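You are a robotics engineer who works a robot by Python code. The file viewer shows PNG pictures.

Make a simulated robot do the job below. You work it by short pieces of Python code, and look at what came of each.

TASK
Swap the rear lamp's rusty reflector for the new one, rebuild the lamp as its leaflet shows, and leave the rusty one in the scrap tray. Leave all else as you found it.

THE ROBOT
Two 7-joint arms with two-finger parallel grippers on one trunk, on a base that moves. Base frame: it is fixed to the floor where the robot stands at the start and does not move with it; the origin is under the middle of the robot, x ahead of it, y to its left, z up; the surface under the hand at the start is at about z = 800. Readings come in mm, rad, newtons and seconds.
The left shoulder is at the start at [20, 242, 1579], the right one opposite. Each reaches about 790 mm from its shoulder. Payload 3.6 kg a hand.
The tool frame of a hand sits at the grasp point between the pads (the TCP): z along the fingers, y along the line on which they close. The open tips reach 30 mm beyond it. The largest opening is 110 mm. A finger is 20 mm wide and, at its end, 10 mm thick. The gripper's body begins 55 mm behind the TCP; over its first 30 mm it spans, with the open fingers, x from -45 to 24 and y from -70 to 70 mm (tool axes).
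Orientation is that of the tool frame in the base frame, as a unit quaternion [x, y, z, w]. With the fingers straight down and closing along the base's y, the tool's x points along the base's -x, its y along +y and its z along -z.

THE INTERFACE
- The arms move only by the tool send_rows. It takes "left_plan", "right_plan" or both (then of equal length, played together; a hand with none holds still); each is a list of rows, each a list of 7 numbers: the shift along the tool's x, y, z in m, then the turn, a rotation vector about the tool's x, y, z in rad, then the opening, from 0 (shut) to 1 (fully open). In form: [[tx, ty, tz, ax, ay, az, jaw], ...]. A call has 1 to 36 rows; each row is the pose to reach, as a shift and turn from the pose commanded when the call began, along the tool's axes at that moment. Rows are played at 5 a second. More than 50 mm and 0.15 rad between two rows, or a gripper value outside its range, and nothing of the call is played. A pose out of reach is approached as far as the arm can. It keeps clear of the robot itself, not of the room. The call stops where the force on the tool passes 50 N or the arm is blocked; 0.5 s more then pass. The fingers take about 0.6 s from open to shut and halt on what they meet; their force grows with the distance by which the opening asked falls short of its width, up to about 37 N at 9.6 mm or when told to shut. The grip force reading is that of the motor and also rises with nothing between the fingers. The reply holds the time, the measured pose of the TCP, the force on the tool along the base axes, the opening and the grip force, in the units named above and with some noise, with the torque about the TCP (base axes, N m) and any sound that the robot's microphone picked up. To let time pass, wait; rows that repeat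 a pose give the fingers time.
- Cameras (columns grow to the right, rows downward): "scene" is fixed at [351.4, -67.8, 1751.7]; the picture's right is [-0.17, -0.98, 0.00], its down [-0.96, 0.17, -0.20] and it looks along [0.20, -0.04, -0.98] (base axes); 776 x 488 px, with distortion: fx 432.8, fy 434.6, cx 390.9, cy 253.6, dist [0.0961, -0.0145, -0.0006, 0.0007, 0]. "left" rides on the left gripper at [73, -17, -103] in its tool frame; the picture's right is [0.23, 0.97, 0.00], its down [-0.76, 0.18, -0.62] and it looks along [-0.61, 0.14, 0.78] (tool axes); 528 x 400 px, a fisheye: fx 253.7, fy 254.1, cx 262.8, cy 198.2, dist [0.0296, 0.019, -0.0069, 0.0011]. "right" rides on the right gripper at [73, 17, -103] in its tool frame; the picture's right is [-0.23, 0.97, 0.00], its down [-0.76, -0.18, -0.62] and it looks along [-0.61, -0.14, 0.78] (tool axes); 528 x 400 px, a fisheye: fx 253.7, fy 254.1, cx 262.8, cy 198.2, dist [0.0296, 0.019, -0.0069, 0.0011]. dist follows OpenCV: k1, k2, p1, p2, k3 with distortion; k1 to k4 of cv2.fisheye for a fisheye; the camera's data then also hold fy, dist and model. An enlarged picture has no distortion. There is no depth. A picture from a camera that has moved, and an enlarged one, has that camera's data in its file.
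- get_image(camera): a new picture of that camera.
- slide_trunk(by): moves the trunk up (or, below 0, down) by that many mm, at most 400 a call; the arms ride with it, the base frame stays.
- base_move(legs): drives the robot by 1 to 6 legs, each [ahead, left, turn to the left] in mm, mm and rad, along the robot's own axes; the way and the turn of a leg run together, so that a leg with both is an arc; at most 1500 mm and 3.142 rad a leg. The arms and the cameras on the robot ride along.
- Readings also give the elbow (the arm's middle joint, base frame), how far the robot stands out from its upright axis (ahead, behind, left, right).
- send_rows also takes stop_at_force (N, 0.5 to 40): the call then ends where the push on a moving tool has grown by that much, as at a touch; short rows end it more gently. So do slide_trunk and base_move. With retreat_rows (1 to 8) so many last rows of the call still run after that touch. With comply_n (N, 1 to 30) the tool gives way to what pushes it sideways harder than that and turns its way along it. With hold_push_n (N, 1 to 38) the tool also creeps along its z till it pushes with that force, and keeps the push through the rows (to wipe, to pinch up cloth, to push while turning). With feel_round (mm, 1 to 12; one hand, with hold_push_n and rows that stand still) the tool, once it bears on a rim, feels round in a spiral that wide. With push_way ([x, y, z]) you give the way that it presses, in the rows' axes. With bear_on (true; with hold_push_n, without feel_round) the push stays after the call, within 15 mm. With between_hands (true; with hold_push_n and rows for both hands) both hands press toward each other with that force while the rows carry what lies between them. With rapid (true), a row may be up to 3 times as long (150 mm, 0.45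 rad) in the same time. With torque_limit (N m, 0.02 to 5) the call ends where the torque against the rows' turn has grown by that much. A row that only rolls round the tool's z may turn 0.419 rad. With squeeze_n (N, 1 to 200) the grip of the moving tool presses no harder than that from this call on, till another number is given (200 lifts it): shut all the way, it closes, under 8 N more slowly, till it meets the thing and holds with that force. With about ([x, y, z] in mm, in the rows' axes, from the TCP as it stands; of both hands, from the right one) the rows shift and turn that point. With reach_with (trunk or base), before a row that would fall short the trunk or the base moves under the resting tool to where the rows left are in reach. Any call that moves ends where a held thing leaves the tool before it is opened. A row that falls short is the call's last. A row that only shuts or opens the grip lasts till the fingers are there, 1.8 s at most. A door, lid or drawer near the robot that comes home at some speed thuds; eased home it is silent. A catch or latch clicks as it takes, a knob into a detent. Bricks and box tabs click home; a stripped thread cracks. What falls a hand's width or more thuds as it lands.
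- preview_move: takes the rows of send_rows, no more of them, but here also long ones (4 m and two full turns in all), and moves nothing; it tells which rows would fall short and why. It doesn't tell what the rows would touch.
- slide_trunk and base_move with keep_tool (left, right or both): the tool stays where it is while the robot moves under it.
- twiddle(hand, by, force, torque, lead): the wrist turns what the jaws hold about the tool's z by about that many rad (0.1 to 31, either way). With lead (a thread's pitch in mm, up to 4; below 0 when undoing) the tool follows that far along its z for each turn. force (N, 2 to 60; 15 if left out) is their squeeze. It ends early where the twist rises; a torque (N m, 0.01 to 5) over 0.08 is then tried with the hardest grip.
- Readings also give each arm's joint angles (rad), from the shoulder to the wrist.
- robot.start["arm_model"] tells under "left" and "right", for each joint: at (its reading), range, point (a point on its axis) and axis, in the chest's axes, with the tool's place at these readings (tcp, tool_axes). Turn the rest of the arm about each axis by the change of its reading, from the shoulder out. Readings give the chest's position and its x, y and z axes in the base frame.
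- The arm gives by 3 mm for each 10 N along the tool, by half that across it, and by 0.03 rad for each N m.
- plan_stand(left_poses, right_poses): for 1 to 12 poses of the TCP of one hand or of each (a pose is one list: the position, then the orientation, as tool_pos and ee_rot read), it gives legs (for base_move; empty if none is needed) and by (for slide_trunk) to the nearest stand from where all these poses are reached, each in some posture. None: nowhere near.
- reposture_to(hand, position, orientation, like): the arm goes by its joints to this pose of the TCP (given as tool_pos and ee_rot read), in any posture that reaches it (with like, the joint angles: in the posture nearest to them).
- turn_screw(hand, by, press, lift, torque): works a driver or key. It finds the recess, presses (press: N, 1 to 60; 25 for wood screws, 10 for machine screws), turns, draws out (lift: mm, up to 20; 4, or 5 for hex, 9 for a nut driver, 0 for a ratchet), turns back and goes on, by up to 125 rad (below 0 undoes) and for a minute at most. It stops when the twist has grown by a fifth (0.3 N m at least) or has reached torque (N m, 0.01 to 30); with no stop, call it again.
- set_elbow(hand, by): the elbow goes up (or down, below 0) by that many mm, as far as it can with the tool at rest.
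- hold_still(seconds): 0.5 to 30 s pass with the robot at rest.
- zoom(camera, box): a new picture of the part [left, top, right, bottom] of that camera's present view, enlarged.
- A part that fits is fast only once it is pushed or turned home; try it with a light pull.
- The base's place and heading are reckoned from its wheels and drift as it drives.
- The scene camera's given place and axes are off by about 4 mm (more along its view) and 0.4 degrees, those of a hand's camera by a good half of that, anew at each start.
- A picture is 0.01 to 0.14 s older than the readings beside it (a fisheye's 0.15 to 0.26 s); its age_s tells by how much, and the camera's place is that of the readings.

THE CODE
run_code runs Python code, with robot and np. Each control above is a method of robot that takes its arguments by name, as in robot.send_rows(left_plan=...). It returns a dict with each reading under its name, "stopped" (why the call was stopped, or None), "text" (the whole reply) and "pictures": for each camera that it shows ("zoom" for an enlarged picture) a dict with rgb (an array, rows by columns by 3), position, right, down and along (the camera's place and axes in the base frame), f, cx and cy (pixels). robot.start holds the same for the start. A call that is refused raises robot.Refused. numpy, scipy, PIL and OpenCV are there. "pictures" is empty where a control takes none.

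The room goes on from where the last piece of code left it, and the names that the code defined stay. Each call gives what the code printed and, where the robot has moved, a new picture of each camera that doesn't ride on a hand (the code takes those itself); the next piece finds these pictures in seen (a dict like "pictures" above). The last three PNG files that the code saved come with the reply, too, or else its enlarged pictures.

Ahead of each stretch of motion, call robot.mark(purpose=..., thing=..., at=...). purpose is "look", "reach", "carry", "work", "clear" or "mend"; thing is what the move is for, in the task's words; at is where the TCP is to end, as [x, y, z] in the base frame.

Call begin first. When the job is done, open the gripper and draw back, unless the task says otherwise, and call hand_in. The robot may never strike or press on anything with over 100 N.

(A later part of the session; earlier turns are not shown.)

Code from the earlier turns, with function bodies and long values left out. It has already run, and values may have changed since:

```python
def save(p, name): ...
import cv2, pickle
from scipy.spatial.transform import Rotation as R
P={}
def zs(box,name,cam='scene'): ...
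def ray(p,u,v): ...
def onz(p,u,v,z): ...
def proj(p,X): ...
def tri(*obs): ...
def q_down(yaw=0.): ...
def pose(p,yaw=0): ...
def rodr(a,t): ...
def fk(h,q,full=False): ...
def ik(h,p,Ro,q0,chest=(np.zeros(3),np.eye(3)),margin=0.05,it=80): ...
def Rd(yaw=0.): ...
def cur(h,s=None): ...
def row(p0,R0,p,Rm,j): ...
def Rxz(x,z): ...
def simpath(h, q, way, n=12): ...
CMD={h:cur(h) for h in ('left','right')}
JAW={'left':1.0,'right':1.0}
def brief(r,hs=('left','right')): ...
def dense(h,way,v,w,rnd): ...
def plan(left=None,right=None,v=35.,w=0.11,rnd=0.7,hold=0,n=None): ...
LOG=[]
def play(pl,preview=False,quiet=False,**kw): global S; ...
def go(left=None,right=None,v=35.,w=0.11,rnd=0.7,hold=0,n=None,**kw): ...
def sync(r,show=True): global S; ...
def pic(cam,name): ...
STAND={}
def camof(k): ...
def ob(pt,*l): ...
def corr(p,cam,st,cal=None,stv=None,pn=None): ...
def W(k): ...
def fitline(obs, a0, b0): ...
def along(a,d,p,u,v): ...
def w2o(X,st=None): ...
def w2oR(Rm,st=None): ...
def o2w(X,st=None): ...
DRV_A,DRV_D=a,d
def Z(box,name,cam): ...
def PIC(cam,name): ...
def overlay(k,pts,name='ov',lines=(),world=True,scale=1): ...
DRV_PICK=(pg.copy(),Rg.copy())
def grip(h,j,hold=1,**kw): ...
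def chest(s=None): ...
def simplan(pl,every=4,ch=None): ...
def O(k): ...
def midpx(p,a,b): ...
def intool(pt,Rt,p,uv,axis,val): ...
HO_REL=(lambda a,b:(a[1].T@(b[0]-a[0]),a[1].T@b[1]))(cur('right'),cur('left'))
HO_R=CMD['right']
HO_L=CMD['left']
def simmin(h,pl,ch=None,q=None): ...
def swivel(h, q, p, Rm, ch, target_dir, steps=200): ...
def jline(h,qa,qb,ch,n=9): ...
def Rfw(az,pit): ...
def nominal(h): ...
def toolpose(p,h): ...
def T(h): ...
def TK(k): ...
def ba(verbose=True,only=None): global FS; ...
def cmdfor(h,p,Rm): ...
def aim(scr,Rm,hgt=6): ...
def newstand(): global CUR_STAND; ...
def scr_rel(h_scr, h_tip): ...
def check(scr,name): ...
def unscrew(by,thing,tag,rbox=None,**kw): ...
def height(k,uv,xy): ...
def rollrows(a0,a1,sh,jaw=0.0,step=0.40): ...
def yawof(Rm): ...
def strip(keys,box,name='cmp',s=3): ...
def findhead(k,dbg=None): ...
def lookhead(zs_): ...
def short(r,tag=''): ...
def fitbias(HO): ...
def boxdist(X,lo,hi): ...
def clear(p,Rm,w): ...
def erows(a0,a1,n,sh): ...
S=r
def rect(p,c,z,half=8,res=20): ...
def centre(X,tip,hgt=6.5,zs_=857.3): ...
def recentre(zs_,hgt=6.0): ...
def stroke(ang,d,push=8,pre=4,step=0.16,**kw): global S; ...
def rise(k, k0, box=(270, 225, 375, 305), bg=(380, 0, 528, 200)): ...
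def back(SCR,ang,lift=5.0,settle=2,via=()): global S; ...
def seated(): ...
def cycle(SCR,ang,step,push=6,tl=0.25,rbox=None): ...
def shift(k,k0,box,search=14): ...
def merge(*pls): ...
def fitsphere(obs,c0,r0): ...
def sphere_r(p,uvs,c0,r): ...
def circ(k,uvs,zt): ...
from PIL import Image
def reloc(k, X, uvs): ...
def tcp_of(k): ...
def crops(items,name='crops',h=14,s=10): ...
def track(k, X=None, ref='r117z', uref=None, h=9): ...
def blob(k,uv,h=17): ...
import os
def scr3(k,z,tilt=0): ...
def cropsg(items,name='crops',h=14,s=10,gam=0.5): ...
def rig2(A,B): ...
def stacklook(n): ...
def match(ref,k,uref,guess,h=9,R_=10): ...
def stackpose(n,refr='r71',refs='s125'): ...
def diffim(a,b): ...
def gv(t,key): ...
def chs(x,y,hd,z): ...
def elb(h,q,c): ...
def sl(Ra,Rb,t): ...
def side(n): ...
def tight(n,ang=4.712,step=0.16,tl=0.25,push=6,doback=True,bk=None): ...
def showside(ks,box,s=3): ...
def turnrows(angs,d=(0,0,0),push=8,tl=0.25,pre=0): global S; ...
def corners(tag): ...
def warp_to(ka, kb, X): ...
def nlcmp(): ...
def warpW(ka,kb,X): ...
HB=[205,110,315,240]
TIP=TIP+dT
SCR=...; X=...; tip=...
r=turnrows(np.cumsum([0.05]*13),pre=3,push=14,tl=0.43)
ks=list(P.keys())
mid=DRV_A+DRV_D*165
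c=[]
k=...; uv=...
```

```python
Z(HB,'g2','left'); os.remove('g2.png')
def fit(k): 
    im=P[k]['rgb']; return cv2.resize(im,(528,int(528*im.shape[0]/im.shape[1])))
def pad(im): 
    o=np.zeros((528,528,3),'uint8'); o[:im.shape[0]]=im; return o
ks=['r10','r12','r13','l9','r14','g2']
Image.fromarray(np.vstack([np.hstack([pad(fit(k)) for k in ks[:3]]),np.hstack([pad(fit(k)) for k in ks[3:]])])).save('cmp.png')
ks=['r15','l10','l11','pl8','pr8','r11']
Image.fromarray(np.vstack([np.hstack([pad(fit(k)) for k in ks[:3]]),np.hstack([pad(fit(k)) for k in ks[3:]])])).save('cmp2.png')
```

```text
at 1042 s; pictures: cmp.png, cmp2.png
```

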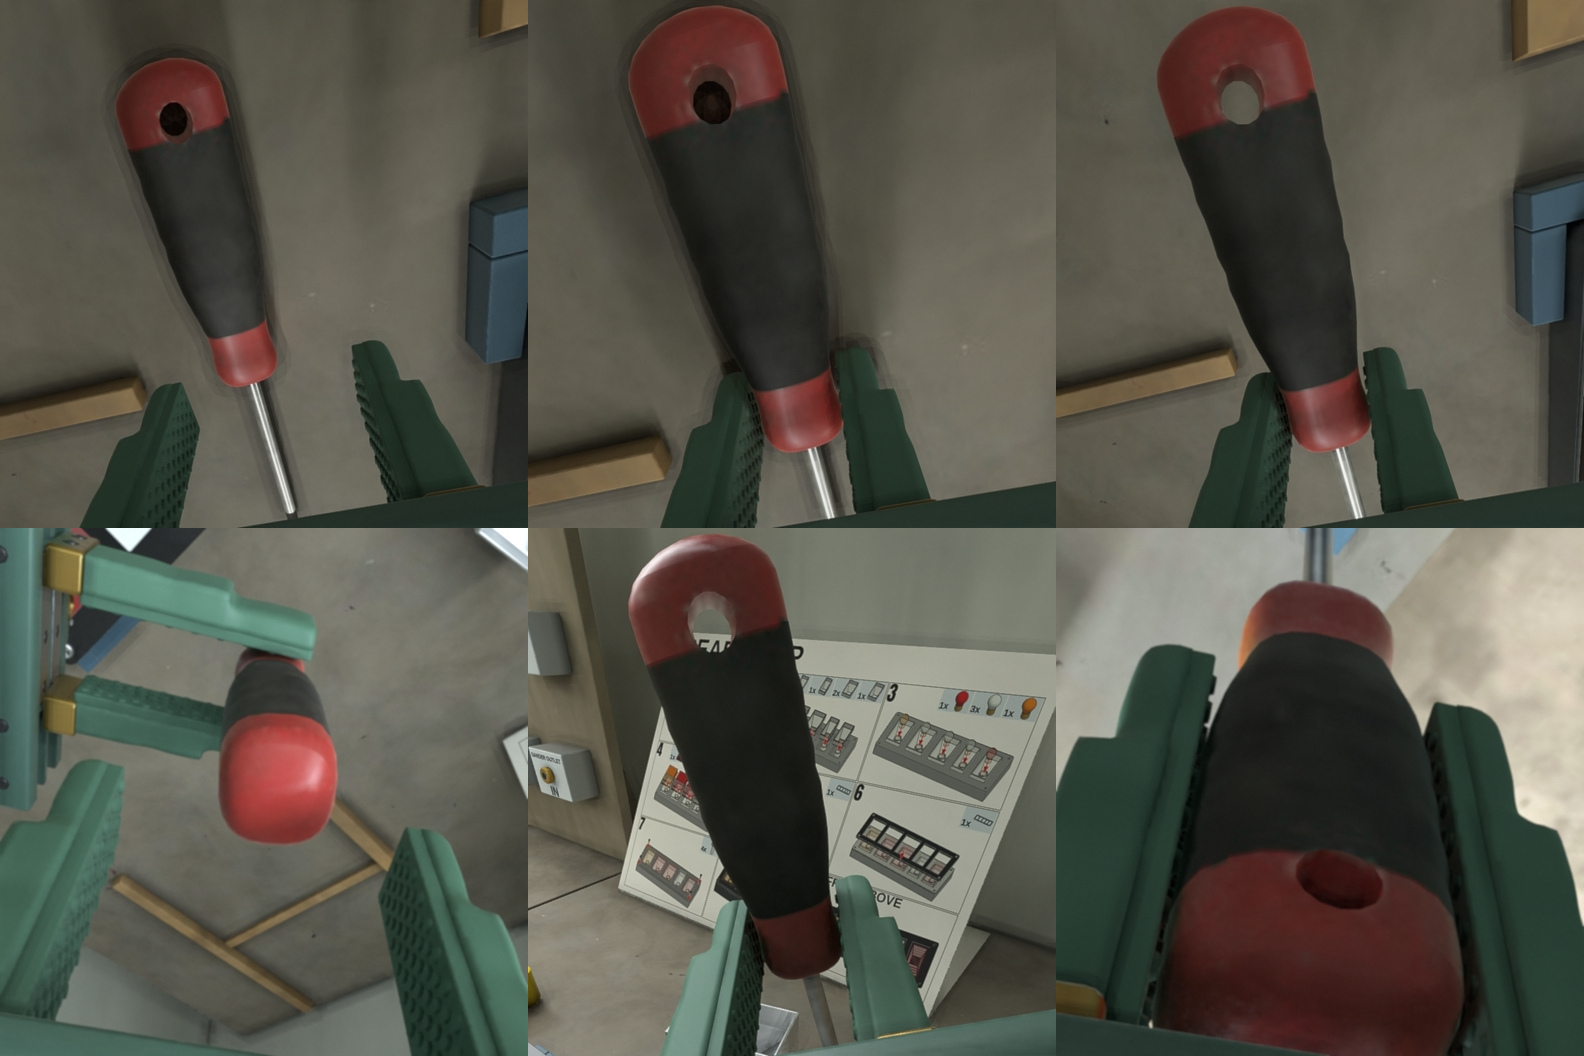

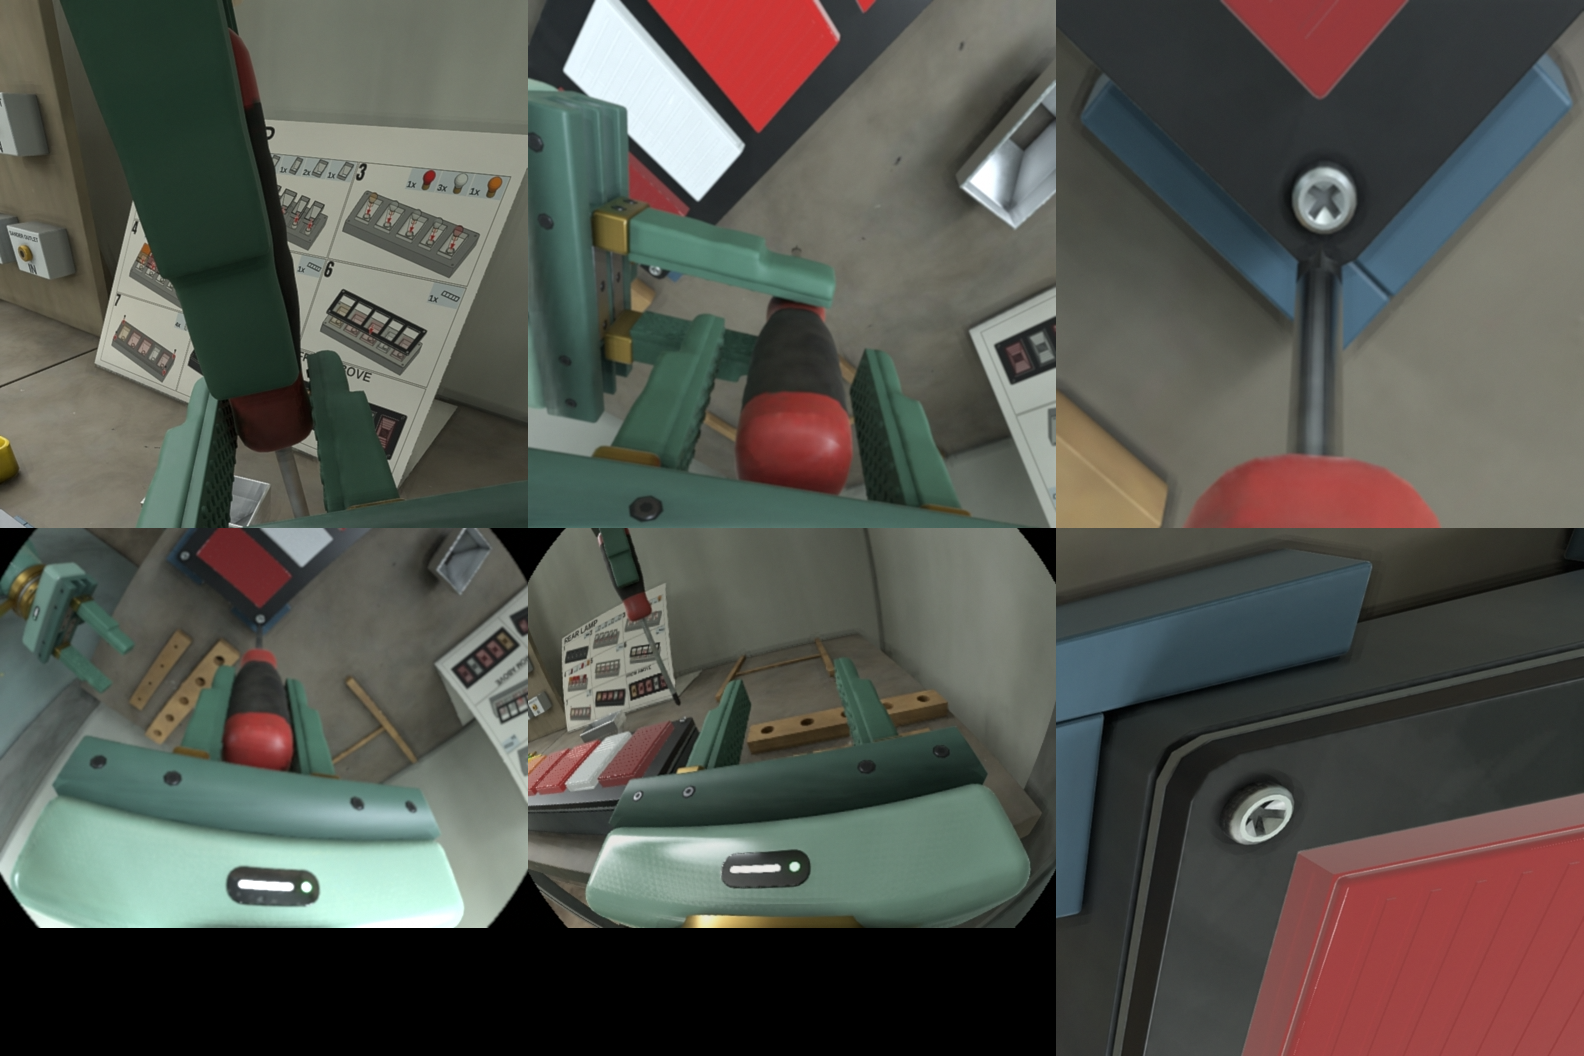

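```python
def enh(k,box,s,rot=False,gam=0.55):
    im=P[k]['rgb'][box[1]:box[3],box[0]:box[2]].astype(float); im=np.clip((im/im.max())**gam*255,0,255).astype('uint8')
    im=cv2.resize(im,None,fx=s,fy=s,interpolation=cv2.INTER_CUBIC); return im[::-1,::-1] if rot else im
Z([235,170,300,225],'g3','left'); os.remove('g3.png')
a=enh('r12',[90,30,270,170],4.3,True); b=enh('r13',[90,30,270,170],4.3,True); c=enh('g0',[110,260,410,420],2.58); d=enh('g3',[0,100,528,430],774/528)
Image.fromarray(np.vstack([np.hstack([a,b]),np.hstack([c[:410,:774],d[:410,:774]])])).save('cmp.png')
```

```text
at 1042 s; pictures: cmp.png
```

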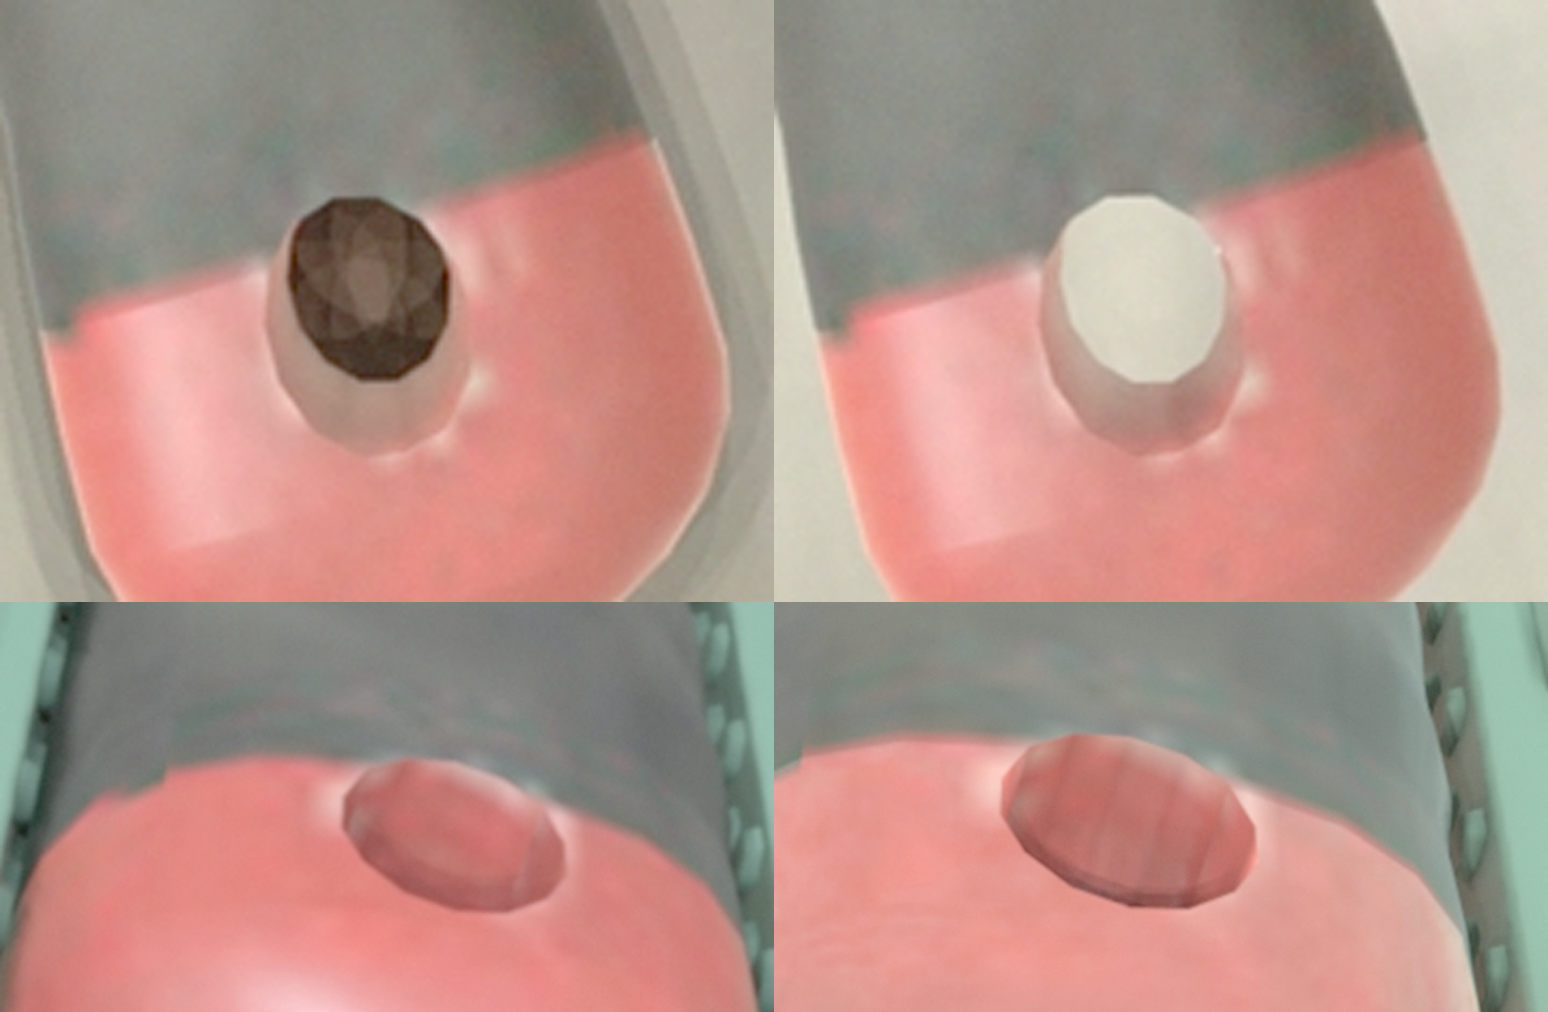

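```python
CMD['left']=T('left'); CMD['right']=cur('right')
REL=np.array([[0,0,-1.],[0,-1,0],[-1,0,0]])   # right axes in the left tool's frame (columns)
def ho(pR,az,roll):
    z=np.array([np.cos(az),np.sin(az),0]); x0=np.array([0,0,1.]); x=R.from_rotvec(z*roll).apply(x0); RR_=np.c_[x,np.cross(z,x),z]
    RL_=RR_@REL.T; pL=pR-RL_@np.array([21.4,0,52.]); return RR_,RL_,pL
pl_,Rl_=CMD['left']; y0=yawof(Rl_); pr_,Rr_=CMD['right']; print(np.degrees(y0),S['left_joint angles'])
RP=DRV_PICK[1]; pP=w2o(np.array([609.,-338,830.5])); print(pP)
for pR,az,roll in (([510,-210,1000],35,-15),([510,-210,1000],35,0),([500,-190,1000],40,-8),([490,-170,1000],45,-10)):
    pR=np.array(pR,float); RR_,RL_,pL=ho(pR,np.radians(az),np.radians(roll))
    tot=(np.radians(az)-y0)%(2*np.pi)
    wl=[(pl_+[0,0,35],Rd(y0+0.25),0,1)]+[(pl_+[0,0,35]+(pL-pl_-[0,0,35])*f,Rd(y0+0.25+(tot-0.25)*f),0,1) for f in (0.33,0.66)]+[(pL,RL_,0,1)]
    pre=pR-60*RR_[:,2]
    wr=[(np.array([385,-430,965.]),sl(Rr_,RR_,0.3),0.45,1),(pre,RR_,0.45,1),(pR,RR_,0.45,1)]
    a=plan(left=wl,w=0.14); b_=plan(right=wr)
    ra=simmin('left',a['left']); rb=simmin('right',b_['right'])
    print(pR,az,roll,'tot',round(tot,2),RR_[:,0],pL,'\n  L',ra,'\n  R',rb)
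```

```text
114.18323811584722 [1.258, 0.815, -2.218, 2.152, 1.141, -1.22, -2.316]
[ 607.93 -335.58  830.5 ]
[ 510. -210. 1000.] 35 -15 tot 4.9 [-0.15  0.21  0.97] [ 519.81 -186.7  1050.23] 
  L (np.float64(125.0), array([ 420.,  125., 1306.]), array([ 1.03,  0.4 , -1.65,  1.72,  1.27, -1.34,  2.43]), np.float64(0.0)) 
  R (np.float64(-579.0), array([ 392., -462., 1249.]), array([ 0.9 ,  0.08, -2.53,  1.26, -0.41, -1.75, -0.31]), np.float64(0.0))
[ 510. -210. 1000.] 35 0 tot 4.9 [0. 0. 1.] [ 527.53 -197.73 1052.  ] 
  L (np.float64(64.0), array([ 452.,   64., 1340.]), array([ 1.19,  0.2 , -1.79,  1.49,  1.63, -1.5 ,  2.44]), np.float64(0.0)) 
  R (np.float64(-582.0), array([ 392., -462., 1249.]), array([ 0.9 ,  0.08, -2.53,  1.26, -0.41, -1.75, -0.05]), np.float64(0.0))
[ 500. -190. 1000.] 40 -8 tot 4.99 [-0.09  0.11  0.99] [ 511.74 -170.7  1051.49] 
  L (np.float64(120.0), array([ 429.,  120., 1319.]), array([ 1.09,  0.39, -1.71,  1.72,  1.4 , -1.45,  2.56]), np.float64(0.0)) 
  R (np.float64(-582.0), array([ 391., -456., 1248.]), array([ 0.9 ,  0.06, -2.53,  1.25, -0.5 , -1.68, -0.22]), np.float64(0.0))
[ 490. -170. 1000.] 45 -10 tot 5.08 [-0.12  0.12  0.98] [ 498.75 -148.48 1051.21] 
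  L (np.float64(148.0), array([ 413.,  148., 1311.]), array([ 1.03,  0.48, -1.67,  1.83,  1.31, -1.46,  2.67]), np.float64(0.0)) 
  R (np.float64(-582.0), array([ 391., -450., 1247.]), array([ 0.89,  0.04, -2.53,  1.23, -0.6 , -1.6 , -0.27]), np.float64(0.0))
at 1042 s; pictures: none, as the robot has not moved
```

```python
pR=np.array([510,-200,1000.]); az=np.radians(35); RR_,RL_,pL=ho(pR,az,np.radians(-12)); pre=pR-60*RR_[:,2]
for w1,f in (([385,-430,965],0.3),([420,-420,945],0.3),([420,-400,940],0.15),([410,-385,935],0.2),([430,-380,945],0.5),([400,-380,935],0.0)):
    b_=plan(right=[(np.array(w1,float),sl(Rr_,RR_,f),0.45,1),(pre,RR_,0.45,1),(pR,RR_,0.45,1)])
    rb=simmin('right',b_['right']); print(w1,f,rb)
# the lay-down from there
q=rb[2]; save_=CMD['right']; CMD['right']=(pR,RR_)
pU=pP+[0,0,95]
for via in ([570,-280,1000],[590,-290,985]):
    b2=plan(right=[(np.array(via,float),sl(RR_,RP,0.6),0,1),(pU,RP,0,1)],w=0.12)
    r2=simmin('right',b2['right'],q=q); print(r2, len(b2['right']))
    tips=np.array([p+Rm@[-114,0,21] for p,Rm,j in b2['right']]); ends=np.array([p+Rm@[92,0,21] for p,Rm,j in b2['right']]); print(tips[::3].round(),ends[::6].round())
CMD['right']=save_
```

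```text
[385, -430, 965] 0.3 (np.float64(-580.0), array([ 391., -453., 1248.]), array([ 0.9 ,  0.05, -2.53,  1.24, -0.39, -1.74, -0.27]), np.float64(0.0))
[420, -420, 945] 0.3 (np.float64(-557.0), array([ 391., -453., 1248.]), array([ 0.9 ,  0.05, -2.53,  1.24, -0.39, -1.74, -0.27]), np.float64(0.0))
[420, -400, 940] 0.15 (np.float64(-537.0), array([ 391., -453., 1248.]), array([ 0.9 ,  0.05, -2.53,  1.24, -0.39, -1.74, -0.27]), np.float64(0.0))
[410, -385, 935] 0.2 (np.float64(-531.0), array([ 391., -453., 1248.]), array([ 0.9 ,  0.05, -2.53,  1.24, -0.39, -1.74, -0.27]), np.float64(0.0))
[430, -380, 945] 0.5 (np.float64(-545.0), array([ 391., -453., 1248.]), array([ 0.9 ,  0.05, -2.53,  1.24, -0.39, -1.74, -0.27]), np.float64(0.0))
[400, -380, 935] 0.0 (np.float64(-526.0), array([ 391., -453., 1248.]), array([ 0.9 ,  0.05, -2.53,  1.24, -0.39, -1.74, -0.27]), np.float64(0.0))
(np.float64(-503.0), array([ 395., -459., 1253.]), array([ 0.81,  0.1 , -1.29,  0.74,  1.23, -1.41, -0.45]), np.float64(0.0)) 25
[[ 540. -208.  888.]
 [ 531. -214.  884.]
 [ 524. -215.  886.]
 [ 523. -213.  894.]
 [ 529. -209.  908.]
 [ 542. -207.  913.]
 [ 563. -209.  907.]
 [ 590. -216.  900.]
 [ 610. -224.  895.]] [[ 519. -175. 1090.]
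 [ 582. -245. 1082.]
 [ 620. -325. 1051.]
 [ 622. -394.  977.]
 [ 606. -429.  913.]]
(np.float64(-499.0), array([ 399., -460., 1256.]), array([ 0.84,  0.11, -1.35,  0.74,  1.28, -1.39, -0.44]), np.float64(0.0)) 25
[[ 540. -208.  888.]
 [ 535. -216.  881.]
 [ 533. -220.  880.]
 [ 536. -220.  884.]
 [ 546. -218.  894.]
 [ 559. -216.  900.]
 [ 573. -214.  899.]
 [ 594. -218.  897.]
 [ 610. -224.  895.]] [[ 519. -175. 1090.]
 [ 590. -248. 1076.]
 [ 637. -332. 1039.]
 [ 633. -398.  971.]
 [ 606. -429.  913.]]
at 1042 s; pictures: none, as the robot has not moved
```

```python
N=36
tot=(az-y0)%(2*np.pi); tilt=R.from_matrix(RL_@Rd(az).T).as_rotvec()
pa=plan(left=[(pl_+[0,0,36],None,0,0.35),(pL+[-10,14,0],None,0,1),(pL,None,0,0.7)],v=10,n=N)['left']
u=np.clip((np.arange(1,N+1)-1.6)/(N-1.6),0,1); ut=np.clip((np.arange(1,N+1)-10)/(N-10),0,1)
# lift first, then travel
zs_=np.minimum(1,np.arange(1,N+1)/4.); tt=np.clip((np.arange(1,N+1)-3)/(N-3),0,1); tt=tt*tt*(3-2*tt)*0.5+tt*0.5
LW=[]
for i in range(N):
    Rm=R.from_rotvec(tilt*ut[i]).as_matrix()@(Rd(y0+tot*u[i]) if i>1 else sl(Rl_,Rd(y0+tot*u[i]),0.5*(i+1)))
    top=pl_+[0,0,34]; p=pl_+np.array([0,0,34])*zs_[i]+(pL-top)*tt[i]
    LW.append((p,Rm,0.0))
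RW=plan(right=[(np.array([415,-400,945.]),sl(Rr_,RR_,0.2),0.45,1),(pre,RR_,0.45,1)],v=20,n=N-8)['right']; RW=[(pr_,Rr_,0.5)]*8+RW
def urows(h,W_):
    out=[]; prev=np.zeros(3)
    for x in W_:
        r0=row(*CMD[h],*x); rv=np.array(r0[3:6]); n=np.linalg.norm(rv)
        if n>1e-6:
            alt=rv-2*np.pi*rv/n
            if np.linalg.norm(alt-prev)<np.linalg.norm(rv-prev): rv=alt
        out.append(list(r0[:3])+rv.tolist()+[float(r0[6])]); prev=rv
    return out
lr,rr=urows('left',LW),urows('right',RW)
A_=np.array(lr); print(np.linalg.norm(np.diff(A_[:,3:6],axis=0),axis=1).max(), max(np.linalg.norm((R.from_rotvec(A_[i,3:6]).inv()*R.from_rotvec(A_[i+1,3:6])).as_rotvec()) for i in range(N-1)))
print(np.array([p+Rm@TIP for p,Rm,j in LW])[[0,1,2,3,4,8,16,24,30,35]].round())
print(simmin('left',LW),simmin('right',RW))
print(robot.preview_move(left_plan=lr,right_plan=rr)['text'])
```

```text
0.17466173174901678 0.14270323040854208
[[ 384.    4.  862.]
 [ 384.    4.  870.]
 [ 384.    4.  879.]
 [ 386.    1.  887.]
 [ 389.   -2.  887.]
 [ 403.  -20.  887.]
 [ 445.  -76.  887.]
 [ 491. -140.  887.]
 [ 521. -182.  887.]
 [ 540. -208.  889.]]
(np.float64(124.0), array([ 414.,  124., 1296.]), array([ 0.98,  0.4 , -1.57,  1.7 ,  1.32, -1.45,  2.4 ]), np.float64(0.0)) (np.float64(-544.0), array([ 380., -488., 1240.]), array([ 0.85,  0.16, -2.54,  1.4 , -0.43, -1.88, -0.29]), np.float64(0.0))
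every row is in reach
at 1042 s; pictures: scene
```

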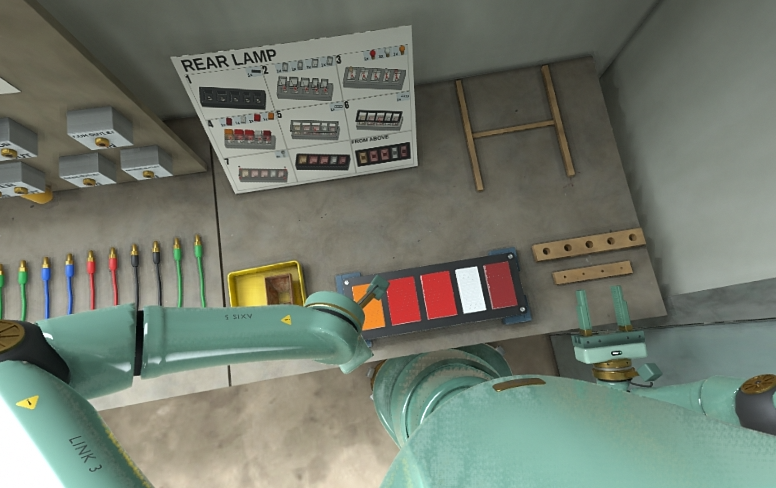

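```python
robot.mark(purpose='carry',thing='screwdriver',at=list(pL))
try:
    r=robot.send_rows(left_plan=lr,right_plan=rr); S=r; LOG.append(r['text'])
    if r['stopped']: sync(r)
    else:
        CMD['left']=LW[-1][:2]; CMD['right']=RW[-1][:2]; JAW['right']=0.45; brief(r)
except robot.Refused as e:
    print('refused',e)
    r=play({'left':LW[:18],'right':RW[:18]},quiet=True)
    if not r['stopped']: r=play({'left':LW[18:],'right':RW[18:]})
PIC('left','l140'); PIC('right','r140')
```

```text
t 1050.3 stopped: None
  left [ 521.4 -179.9 1051.2] dp [ 0.07 -1.03  0.34] dr(mrad) [-4. -3. -2.] F [0.0, -0.6, -0.9] T [0.02, -0.02, 0.01] w 31.4 gf 34.9
     q [ 0.94  0.4  -1.52  1.7   1.31 -1.49  2.39] elbow [410.4, 122.7, 1288.4]
  right [ 461.4 -234.2  999.8] dp [ 0.55  0.21 -0.2 ] dr(mrad) [ 5. -1. -1.] F [-0.1, 0.6, 0.1] T [0.0, -0.04, 0.01] w 48.9 gf 0.0
     q [ 0.7   0.32 -2.22  1.39 -0.81 -1.59 -0.51] elbow [343.9, -527.6, 1218.2]
  base [141.7, -211.8, -0.0] out [425.0, 302.0, 395.0, 394.0] chest [146.2, -211.8, 1464.1] [0.9999, -0.0043, -0.0102]
  >> left joints allow a turn about the tool's z of: [5.585, -0.698]
  >> right joints allow a turn about the tool's z of: [3.665, -2.618]
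  >> stops so far: 1
at 1050 s; pictures: scene, l140.png, r140.png
```

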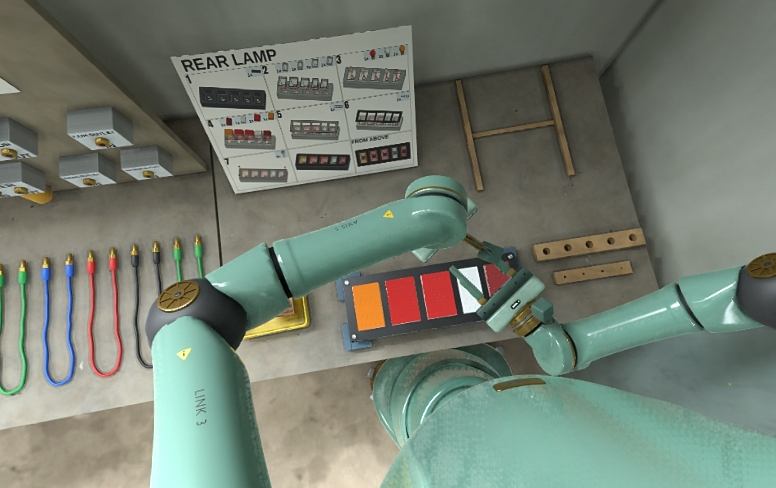

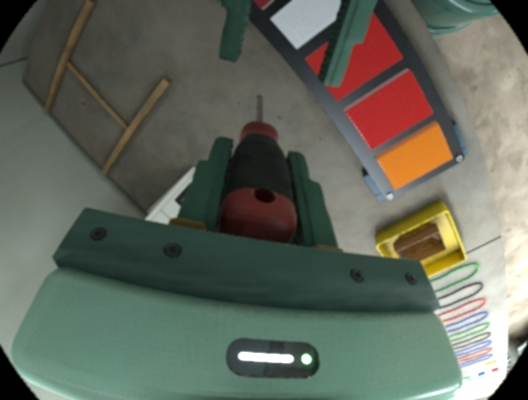

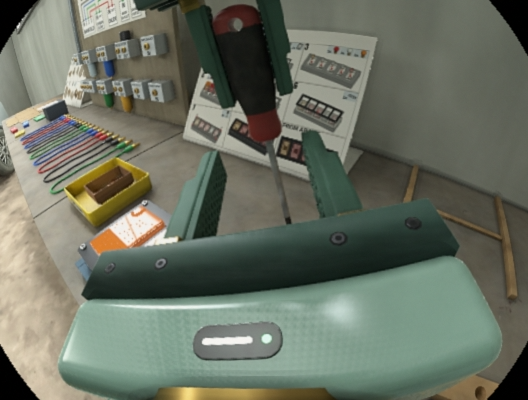

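```python
Z([205,70,335,230],'r141','right'); Z([200,0,370,150],'l141','left')
tl_,tr_=T('left'),T('right')
C=tl_[0]+tl_[1]@[0.4,0,52]; print('collar in right tool',tr_[1].T@(C-tr_[0]), 'tip',tr_[1].T@(tl_[0]+tl_[1]@TIP-tr_[0]))
overlay('r141',[C,tl_[0]+tl_[1]@TIP,tl_[0]+tl_[1]@[0.4,0,65],tl_[0]+tl_[1]@[0.4,0,38]],'o1',world=False)
overlay('l141',[tr_[0]+tr_[1]@[10,s*24.5,30] for s in (1,-1)],'o2',world=False)
Image.fromarray(np.hstack([np.array(Image.open('o1.png')),np.array(Image.open('o2.png'))])).resize((1584,792)).save('cmp.png')
for f in ('o1.png','o2.png','r141.png','l141.png'): os.remove(f)
```

```text
collar in right tool [-2.88  1.82 79.07] tip [-116.87    2.68   78.13]
at 1050 s; pictures: cmp.png
```

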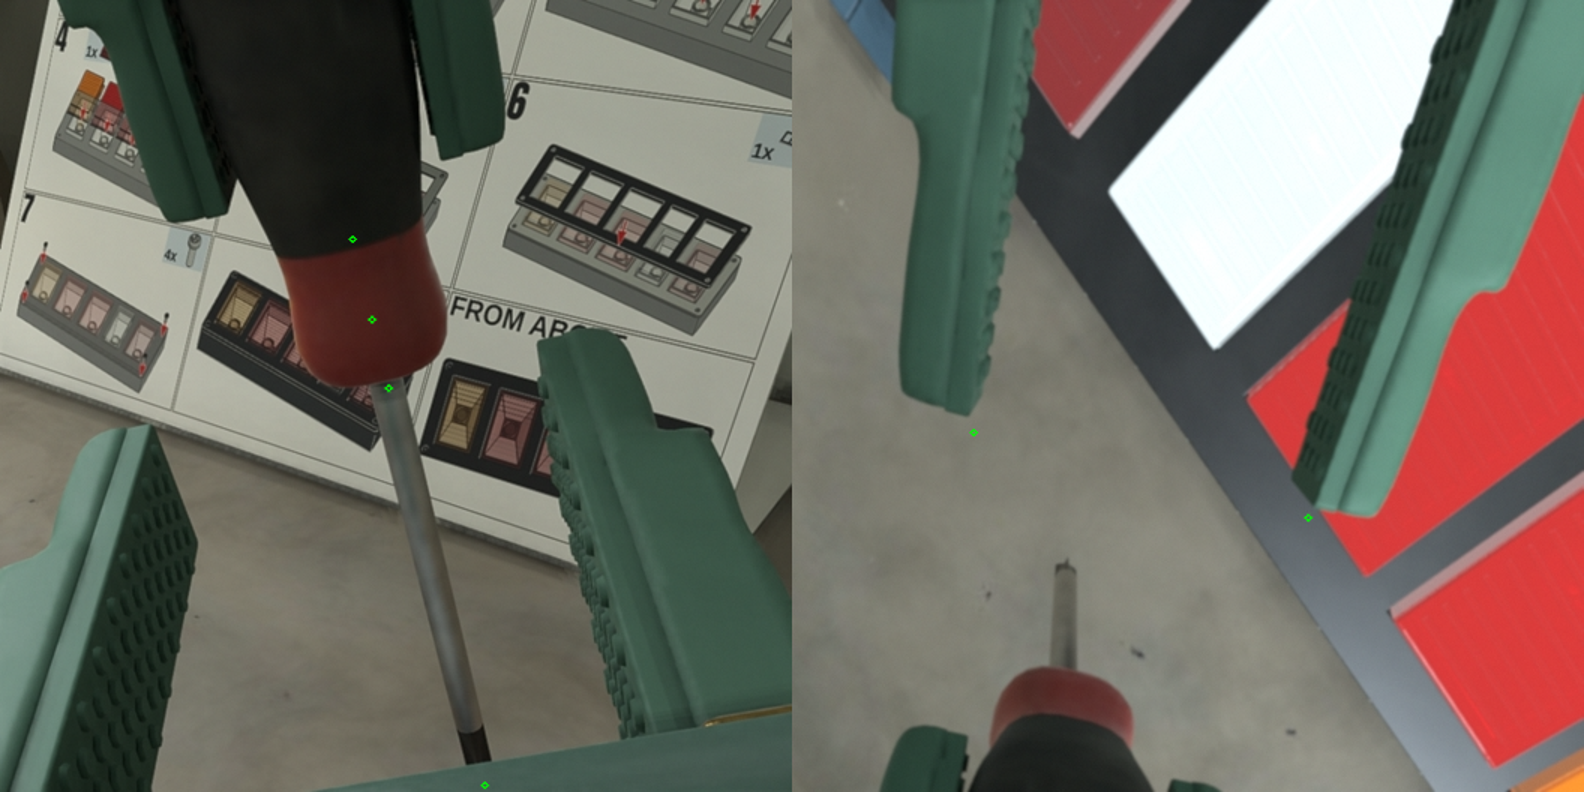

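```python
p0,R0=CMD['right']; tgt=p0+R0@[-1.0,1.3,59.5]
robot.mark(purpose='reach',thing='screwdriver',at=list(tgt))
r=go(right=[(tgt,R0,0.4,1)],v=13,hold=1)
tl_,tr_=T('left'),T('right')
C=tl_[0]+tl_[1]@[0.4,0,50]; print('collar in right tool',tr_[1].T@(C-tr_[0]))
Z([195,60,335,230],'r142','right'); Z([200,40,330,180],'l142','left')
Image.fromarray(np.hstack([P['r142']['rgb'],P['l142']['rgb']])).resize((1584,792)).save('cmp.png')
for f in ('r142.png','l142.png'): os.remove(f)
```

```text
t 1051.9 stopped: None
  right [ 512.3 -201.7  998.5] dp [ 1.86 -0.2  -0.79] dr(mrad) [ 5. -1. -1.] F [0.1, 0.1, -0.4] T [0.01, 0.03, 0.0] w 44.1 gf 0.1
     q [ 0.73  0.2  -2.18  1.22 -0.8  -1.47 -0.48] elbow [355.4, -493.8, 1224.4]
  base [141.7, -211.8, -0.0] out [425.0, 302.0, 394.0, 360.0] chest [146.2, -211.8, 1464.1] [0.9999, -0.0043, -0.0103]
  >> right joints allow a turn about the tool's z of: [3.665, -2.618]
  >> stops so far: 1
collar in right tool [ 3.6  -0.99 21.1 ]
at 1052 s; pictures: scene, cmp.png
```

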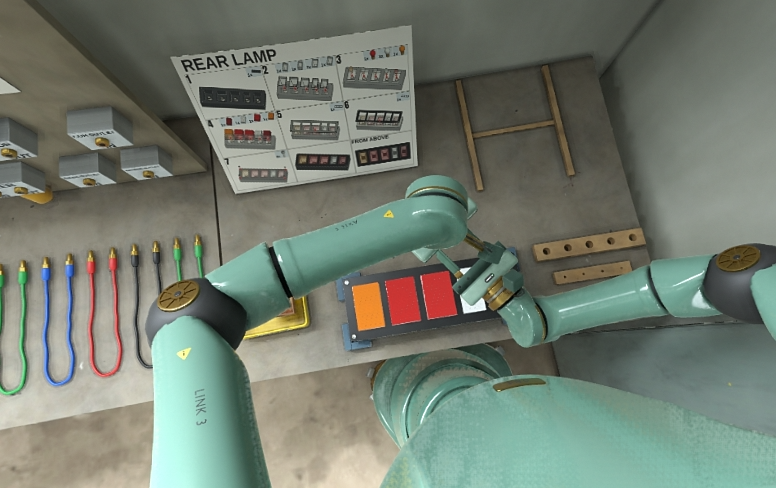

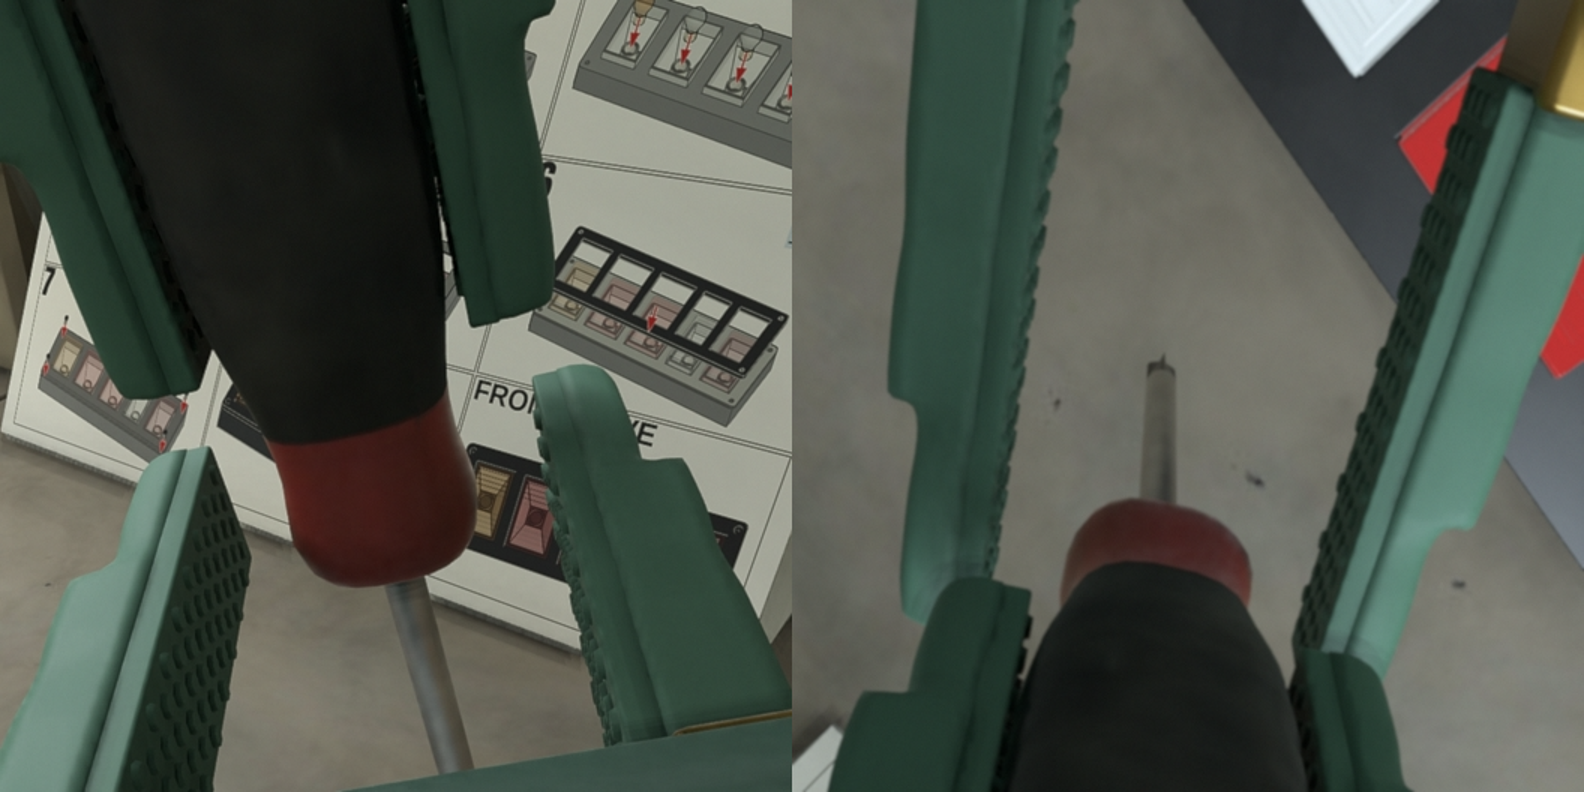

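```python
p0,R0=CMD['right']; t2=p0+R0@[1.0,-0.7,0]
r=play({'right':[(t2,R0,0.33),(t2,R0,0.0),(t2,R0,0.0)]},squeeze_n=200)
print(r['left_contact_force'],r['left_ft_torque'])
Z([195,60,335,230],'r143','right')
```

```text
t 1053.3 stopped: None
  right [ 512.3 -202.2  999.1] dp [ 2.37 -1.43 -1.02] dr(mrad) [4. 1. 2.] F [2.0, 0.4, -0.5] T [0.0, 0.05, -0.04] w 25.2 gf 36.8
     q [ 0.74  0.21 -2.18  1.23 -0.8  -1.47 -0.48] elbow [358.1, -495.7, 1221.7]
  base [141.7, -211.7, -0.0] out [424.0, 302.0, 395.0, 361.0] chest [146.2, -211.8, 1464.1] [0.9999, -0.0043, -0.0103]
  >> right joints allow a turn about the tool's z of: [3.665, -2.618]
  >> stops so far: 1
[-1.9, 1.3, 0.6] [0.07, 0.1, 0.01]
at 1053 s; pictures: scene, r143.png
```

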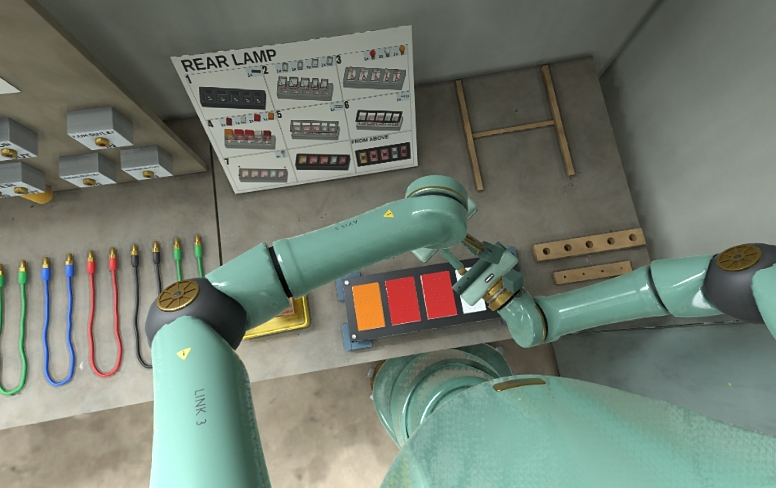

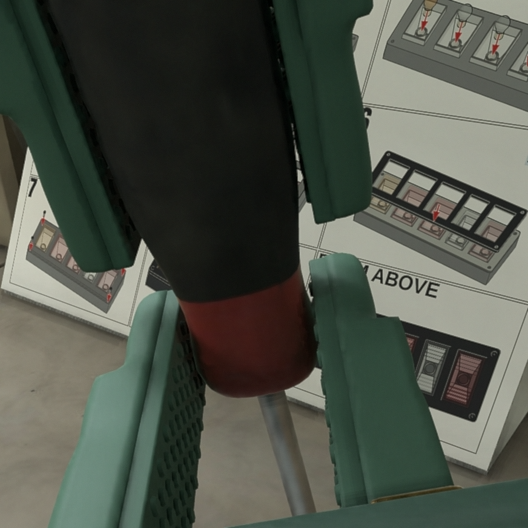

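```python
p0,R0=CMD['left']
robot.mark(purpose='clear',thing='screwdriver',at=[470,60,1140])
r=play({'left':[(p0,R0,0.55)]},quiet=True); print(r['left_gripper_width'],r['right_gripper_width'],r['right_contact_force'],r['right_ft_torque'])
Z([170,0,370,230],'r144','right')
tl_,tr_=T('left'),T('right')
print('tip in right',tr_[1].T@(tl_[0]+tl_[1]@TIP-tr_[0]))
Z([200,40,330,180],'l144','left')
```

```text
60.4 25.2 [-0.6, 0.2, -0.6] [0.0, 0.0, 0.02]
tip in right [-113.98    1.01   19.51]
at 1054 s; pictures: scene, r144.png, l144.png
```

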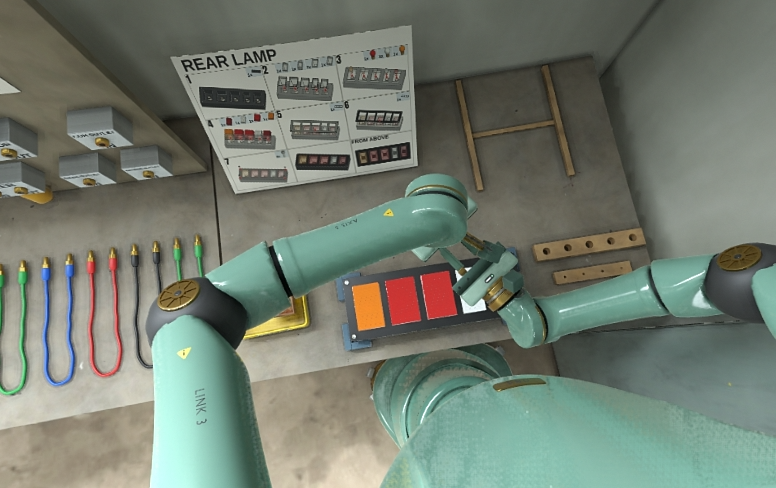

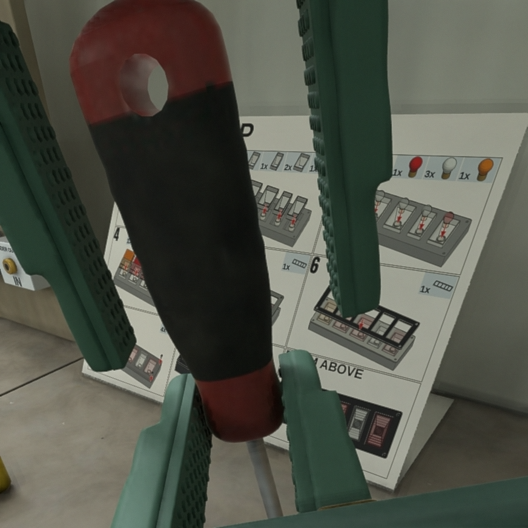

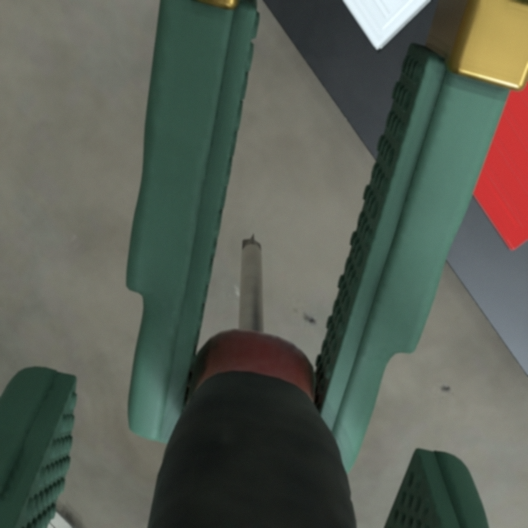

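```python
dW=np.array([DRV_D[0],-1,0.075]); dW/=np.linalg.norm(dW)
zW=np.array([0,0,-1.]); zW=zW-dW*(zW@dW); zW/=np.linalg.norm(zW); RP=w2oR(np.c_[dW,np.cross(zW,dW),zW])
pP=w2o(np.array([611.2,-223.8,803.]))-RP@[-114,0.3,21]; print(pP,RP)
pU=pP+[0,0,97]
p0,R0=CMD['left']; pr_,Rr_=CMD['right']
LWp=plan(left=[(p0+R0@[-14,0,-82],R0,0.55,0.8),(np.array([500,-60,1150.]),sl(R0,Rd(0.35),0.5),0.55,1),(np.array([455,70,1150.]),Rd(0.35),0.55,1)],v=30)['left']
RWp=plan(right=[(np.array([572,-275,1000.]),sl(Rr_,RP,0.6),0,1),(pU,RP,0,1)],w=0.125)['right']
pl=merge({'left':LWp},{'right':[(pr_,Rr_,0.0)]*5+RWp}); print(len(pl['left']),len(LWp))
print(simmin('left',pl['left']),simmin('right',pl['right']))
print(np.array([p+Rm@[-114,0,21] for p,Rm,j in RWp])[::3].round())
print(min(np.linalg.norm((a[0]+a[1]@[0,0,20])-(b[0]+b[1]@[92,0,21])) for a,b in list(zip(pl['left'],pl['right']))[5:]))
play(pl,preview=True)
```

```text
[ 608.2  -333.47  832.47] [[-0.02 -1.   -0.  ]
 [-1.    0.02 -0.07]
 [ 0.07 -0.   -1.  ]]
29 15
(np.float64(126.0), array([ 298.,  306., 1397.]), array([ 1.08,  1.18, -1.47,  2.23,  1.71, -1.69,  1.94]), np.float64(0.0)) (np.float64(-507.0), array([ 370., -442., 1227.]), array([ 0.66,  0.03, -0.8 ,  0.77,  0.88, -1.57, -0.54]), np.float64(0.0))
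[[ 540. -209.  888.]
 [ 531. -213.  884.]
 [ 524. -213.  887.]
 [ 524. -209.  896.]
 [ 532. -203.  911.]
 [ 547. -202.  913.]
 [ 571. -207.  908.]
 [ 600. -217.  902.]]
51.60626499472791
29 rows every row is in reach
at 1054 s; pictures: scene
```

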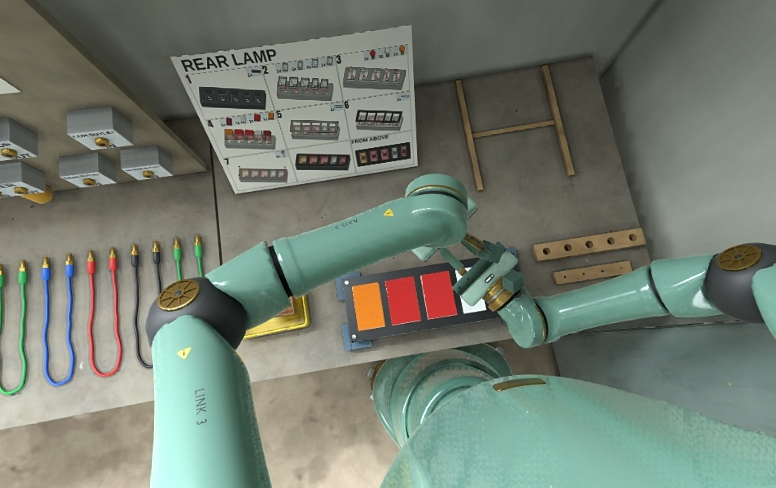

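```python
tr=np.array([R0.T@(p+Rm@[0,0,30]-p0) for p,Rm,j in LWp]); print(tr[:7].round())
ok=all(abs(t[1])<6 or t[2]<-46 for t in tr)
if not ok:
    LWp=plan(left=[(p0+R0@[-22,0,-100],R0,0.55,0.8),(np.array([500,-60,1160.]),sl(R0,Rd(0.35),0.5),0.55,1),(np.array([455,70,1150.]),Rd(0.35),0.55,1)],v=30)['left']
    tr=np.array([R0.T@(p+Rm@[0,0,30]-p0) for p,Rm,j in LWp]); print(tr[:7].round()); assert all(abs(t[1])<6 or t[2]<-46 for t in tr)
    pl=merge({'left':LWp},{'right':[(pr_,Rr_,0.0)]*6+RWp})
robot.mark(purpose='carry',thing='screwdriver',at=list(pP))
r=play(pl)
PIC('right','r145'); Z([170,0,370,230],'r145z','right'); PIC('left','l145')
```

```text
[[ -1.   0.  25.]
 [ -3.   0.  10.]
 [ -7.   0. -11.]
 [-11.   1. -33.]
 [-17.   8. -51.]
 [-25.  27. -63.]
 [-34.  49. -73.]]
t 1060.3 stopped: None
  left [ 457.8   70.5 1149. ] dp [ 2.8  0.5 -1. ] dr(mrad) [-4. -1. -2.] F [-0.1, 0.5, -1.0] T [0.04, 0.02, -0.03] w 60.4 gf 0.1
     q [ 1.09  1.18 -1.47  2.22  1.71 -1.68  1.93] elbow [296.4, 307.3, 1398.9]
  right [ 608.8 -332.4  929.3] dp [ 0.6   1.07 -0.17] dr(mrad) [-2. -1. -5.] F [-0.1, -0.2, 0.4] T [0.0, 0.03, 0.0] w 25.2 gf 36.7
     q [ 0.67  0.02 -0.81  0.76  0.89 -1.56 -0.54] elbow [371.6, -440.1, 1228.5]
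  base [141.7, -211.7, -0.0] out [526.0, 302.0, 584.0, 309.0] chest [146.2, -211.6, 1464.1] [0.9999, -0.0043, -0.0103]
  >> left joints allow a turn about the tool's z of: [4.887, -1.047]
  >> right joints allow a turn about the tool's z of: [3.84, -2.443]
  >> stops so far: 1
at 1060 s; pictures: scene, r145.png, r145z.png, l145.png
```

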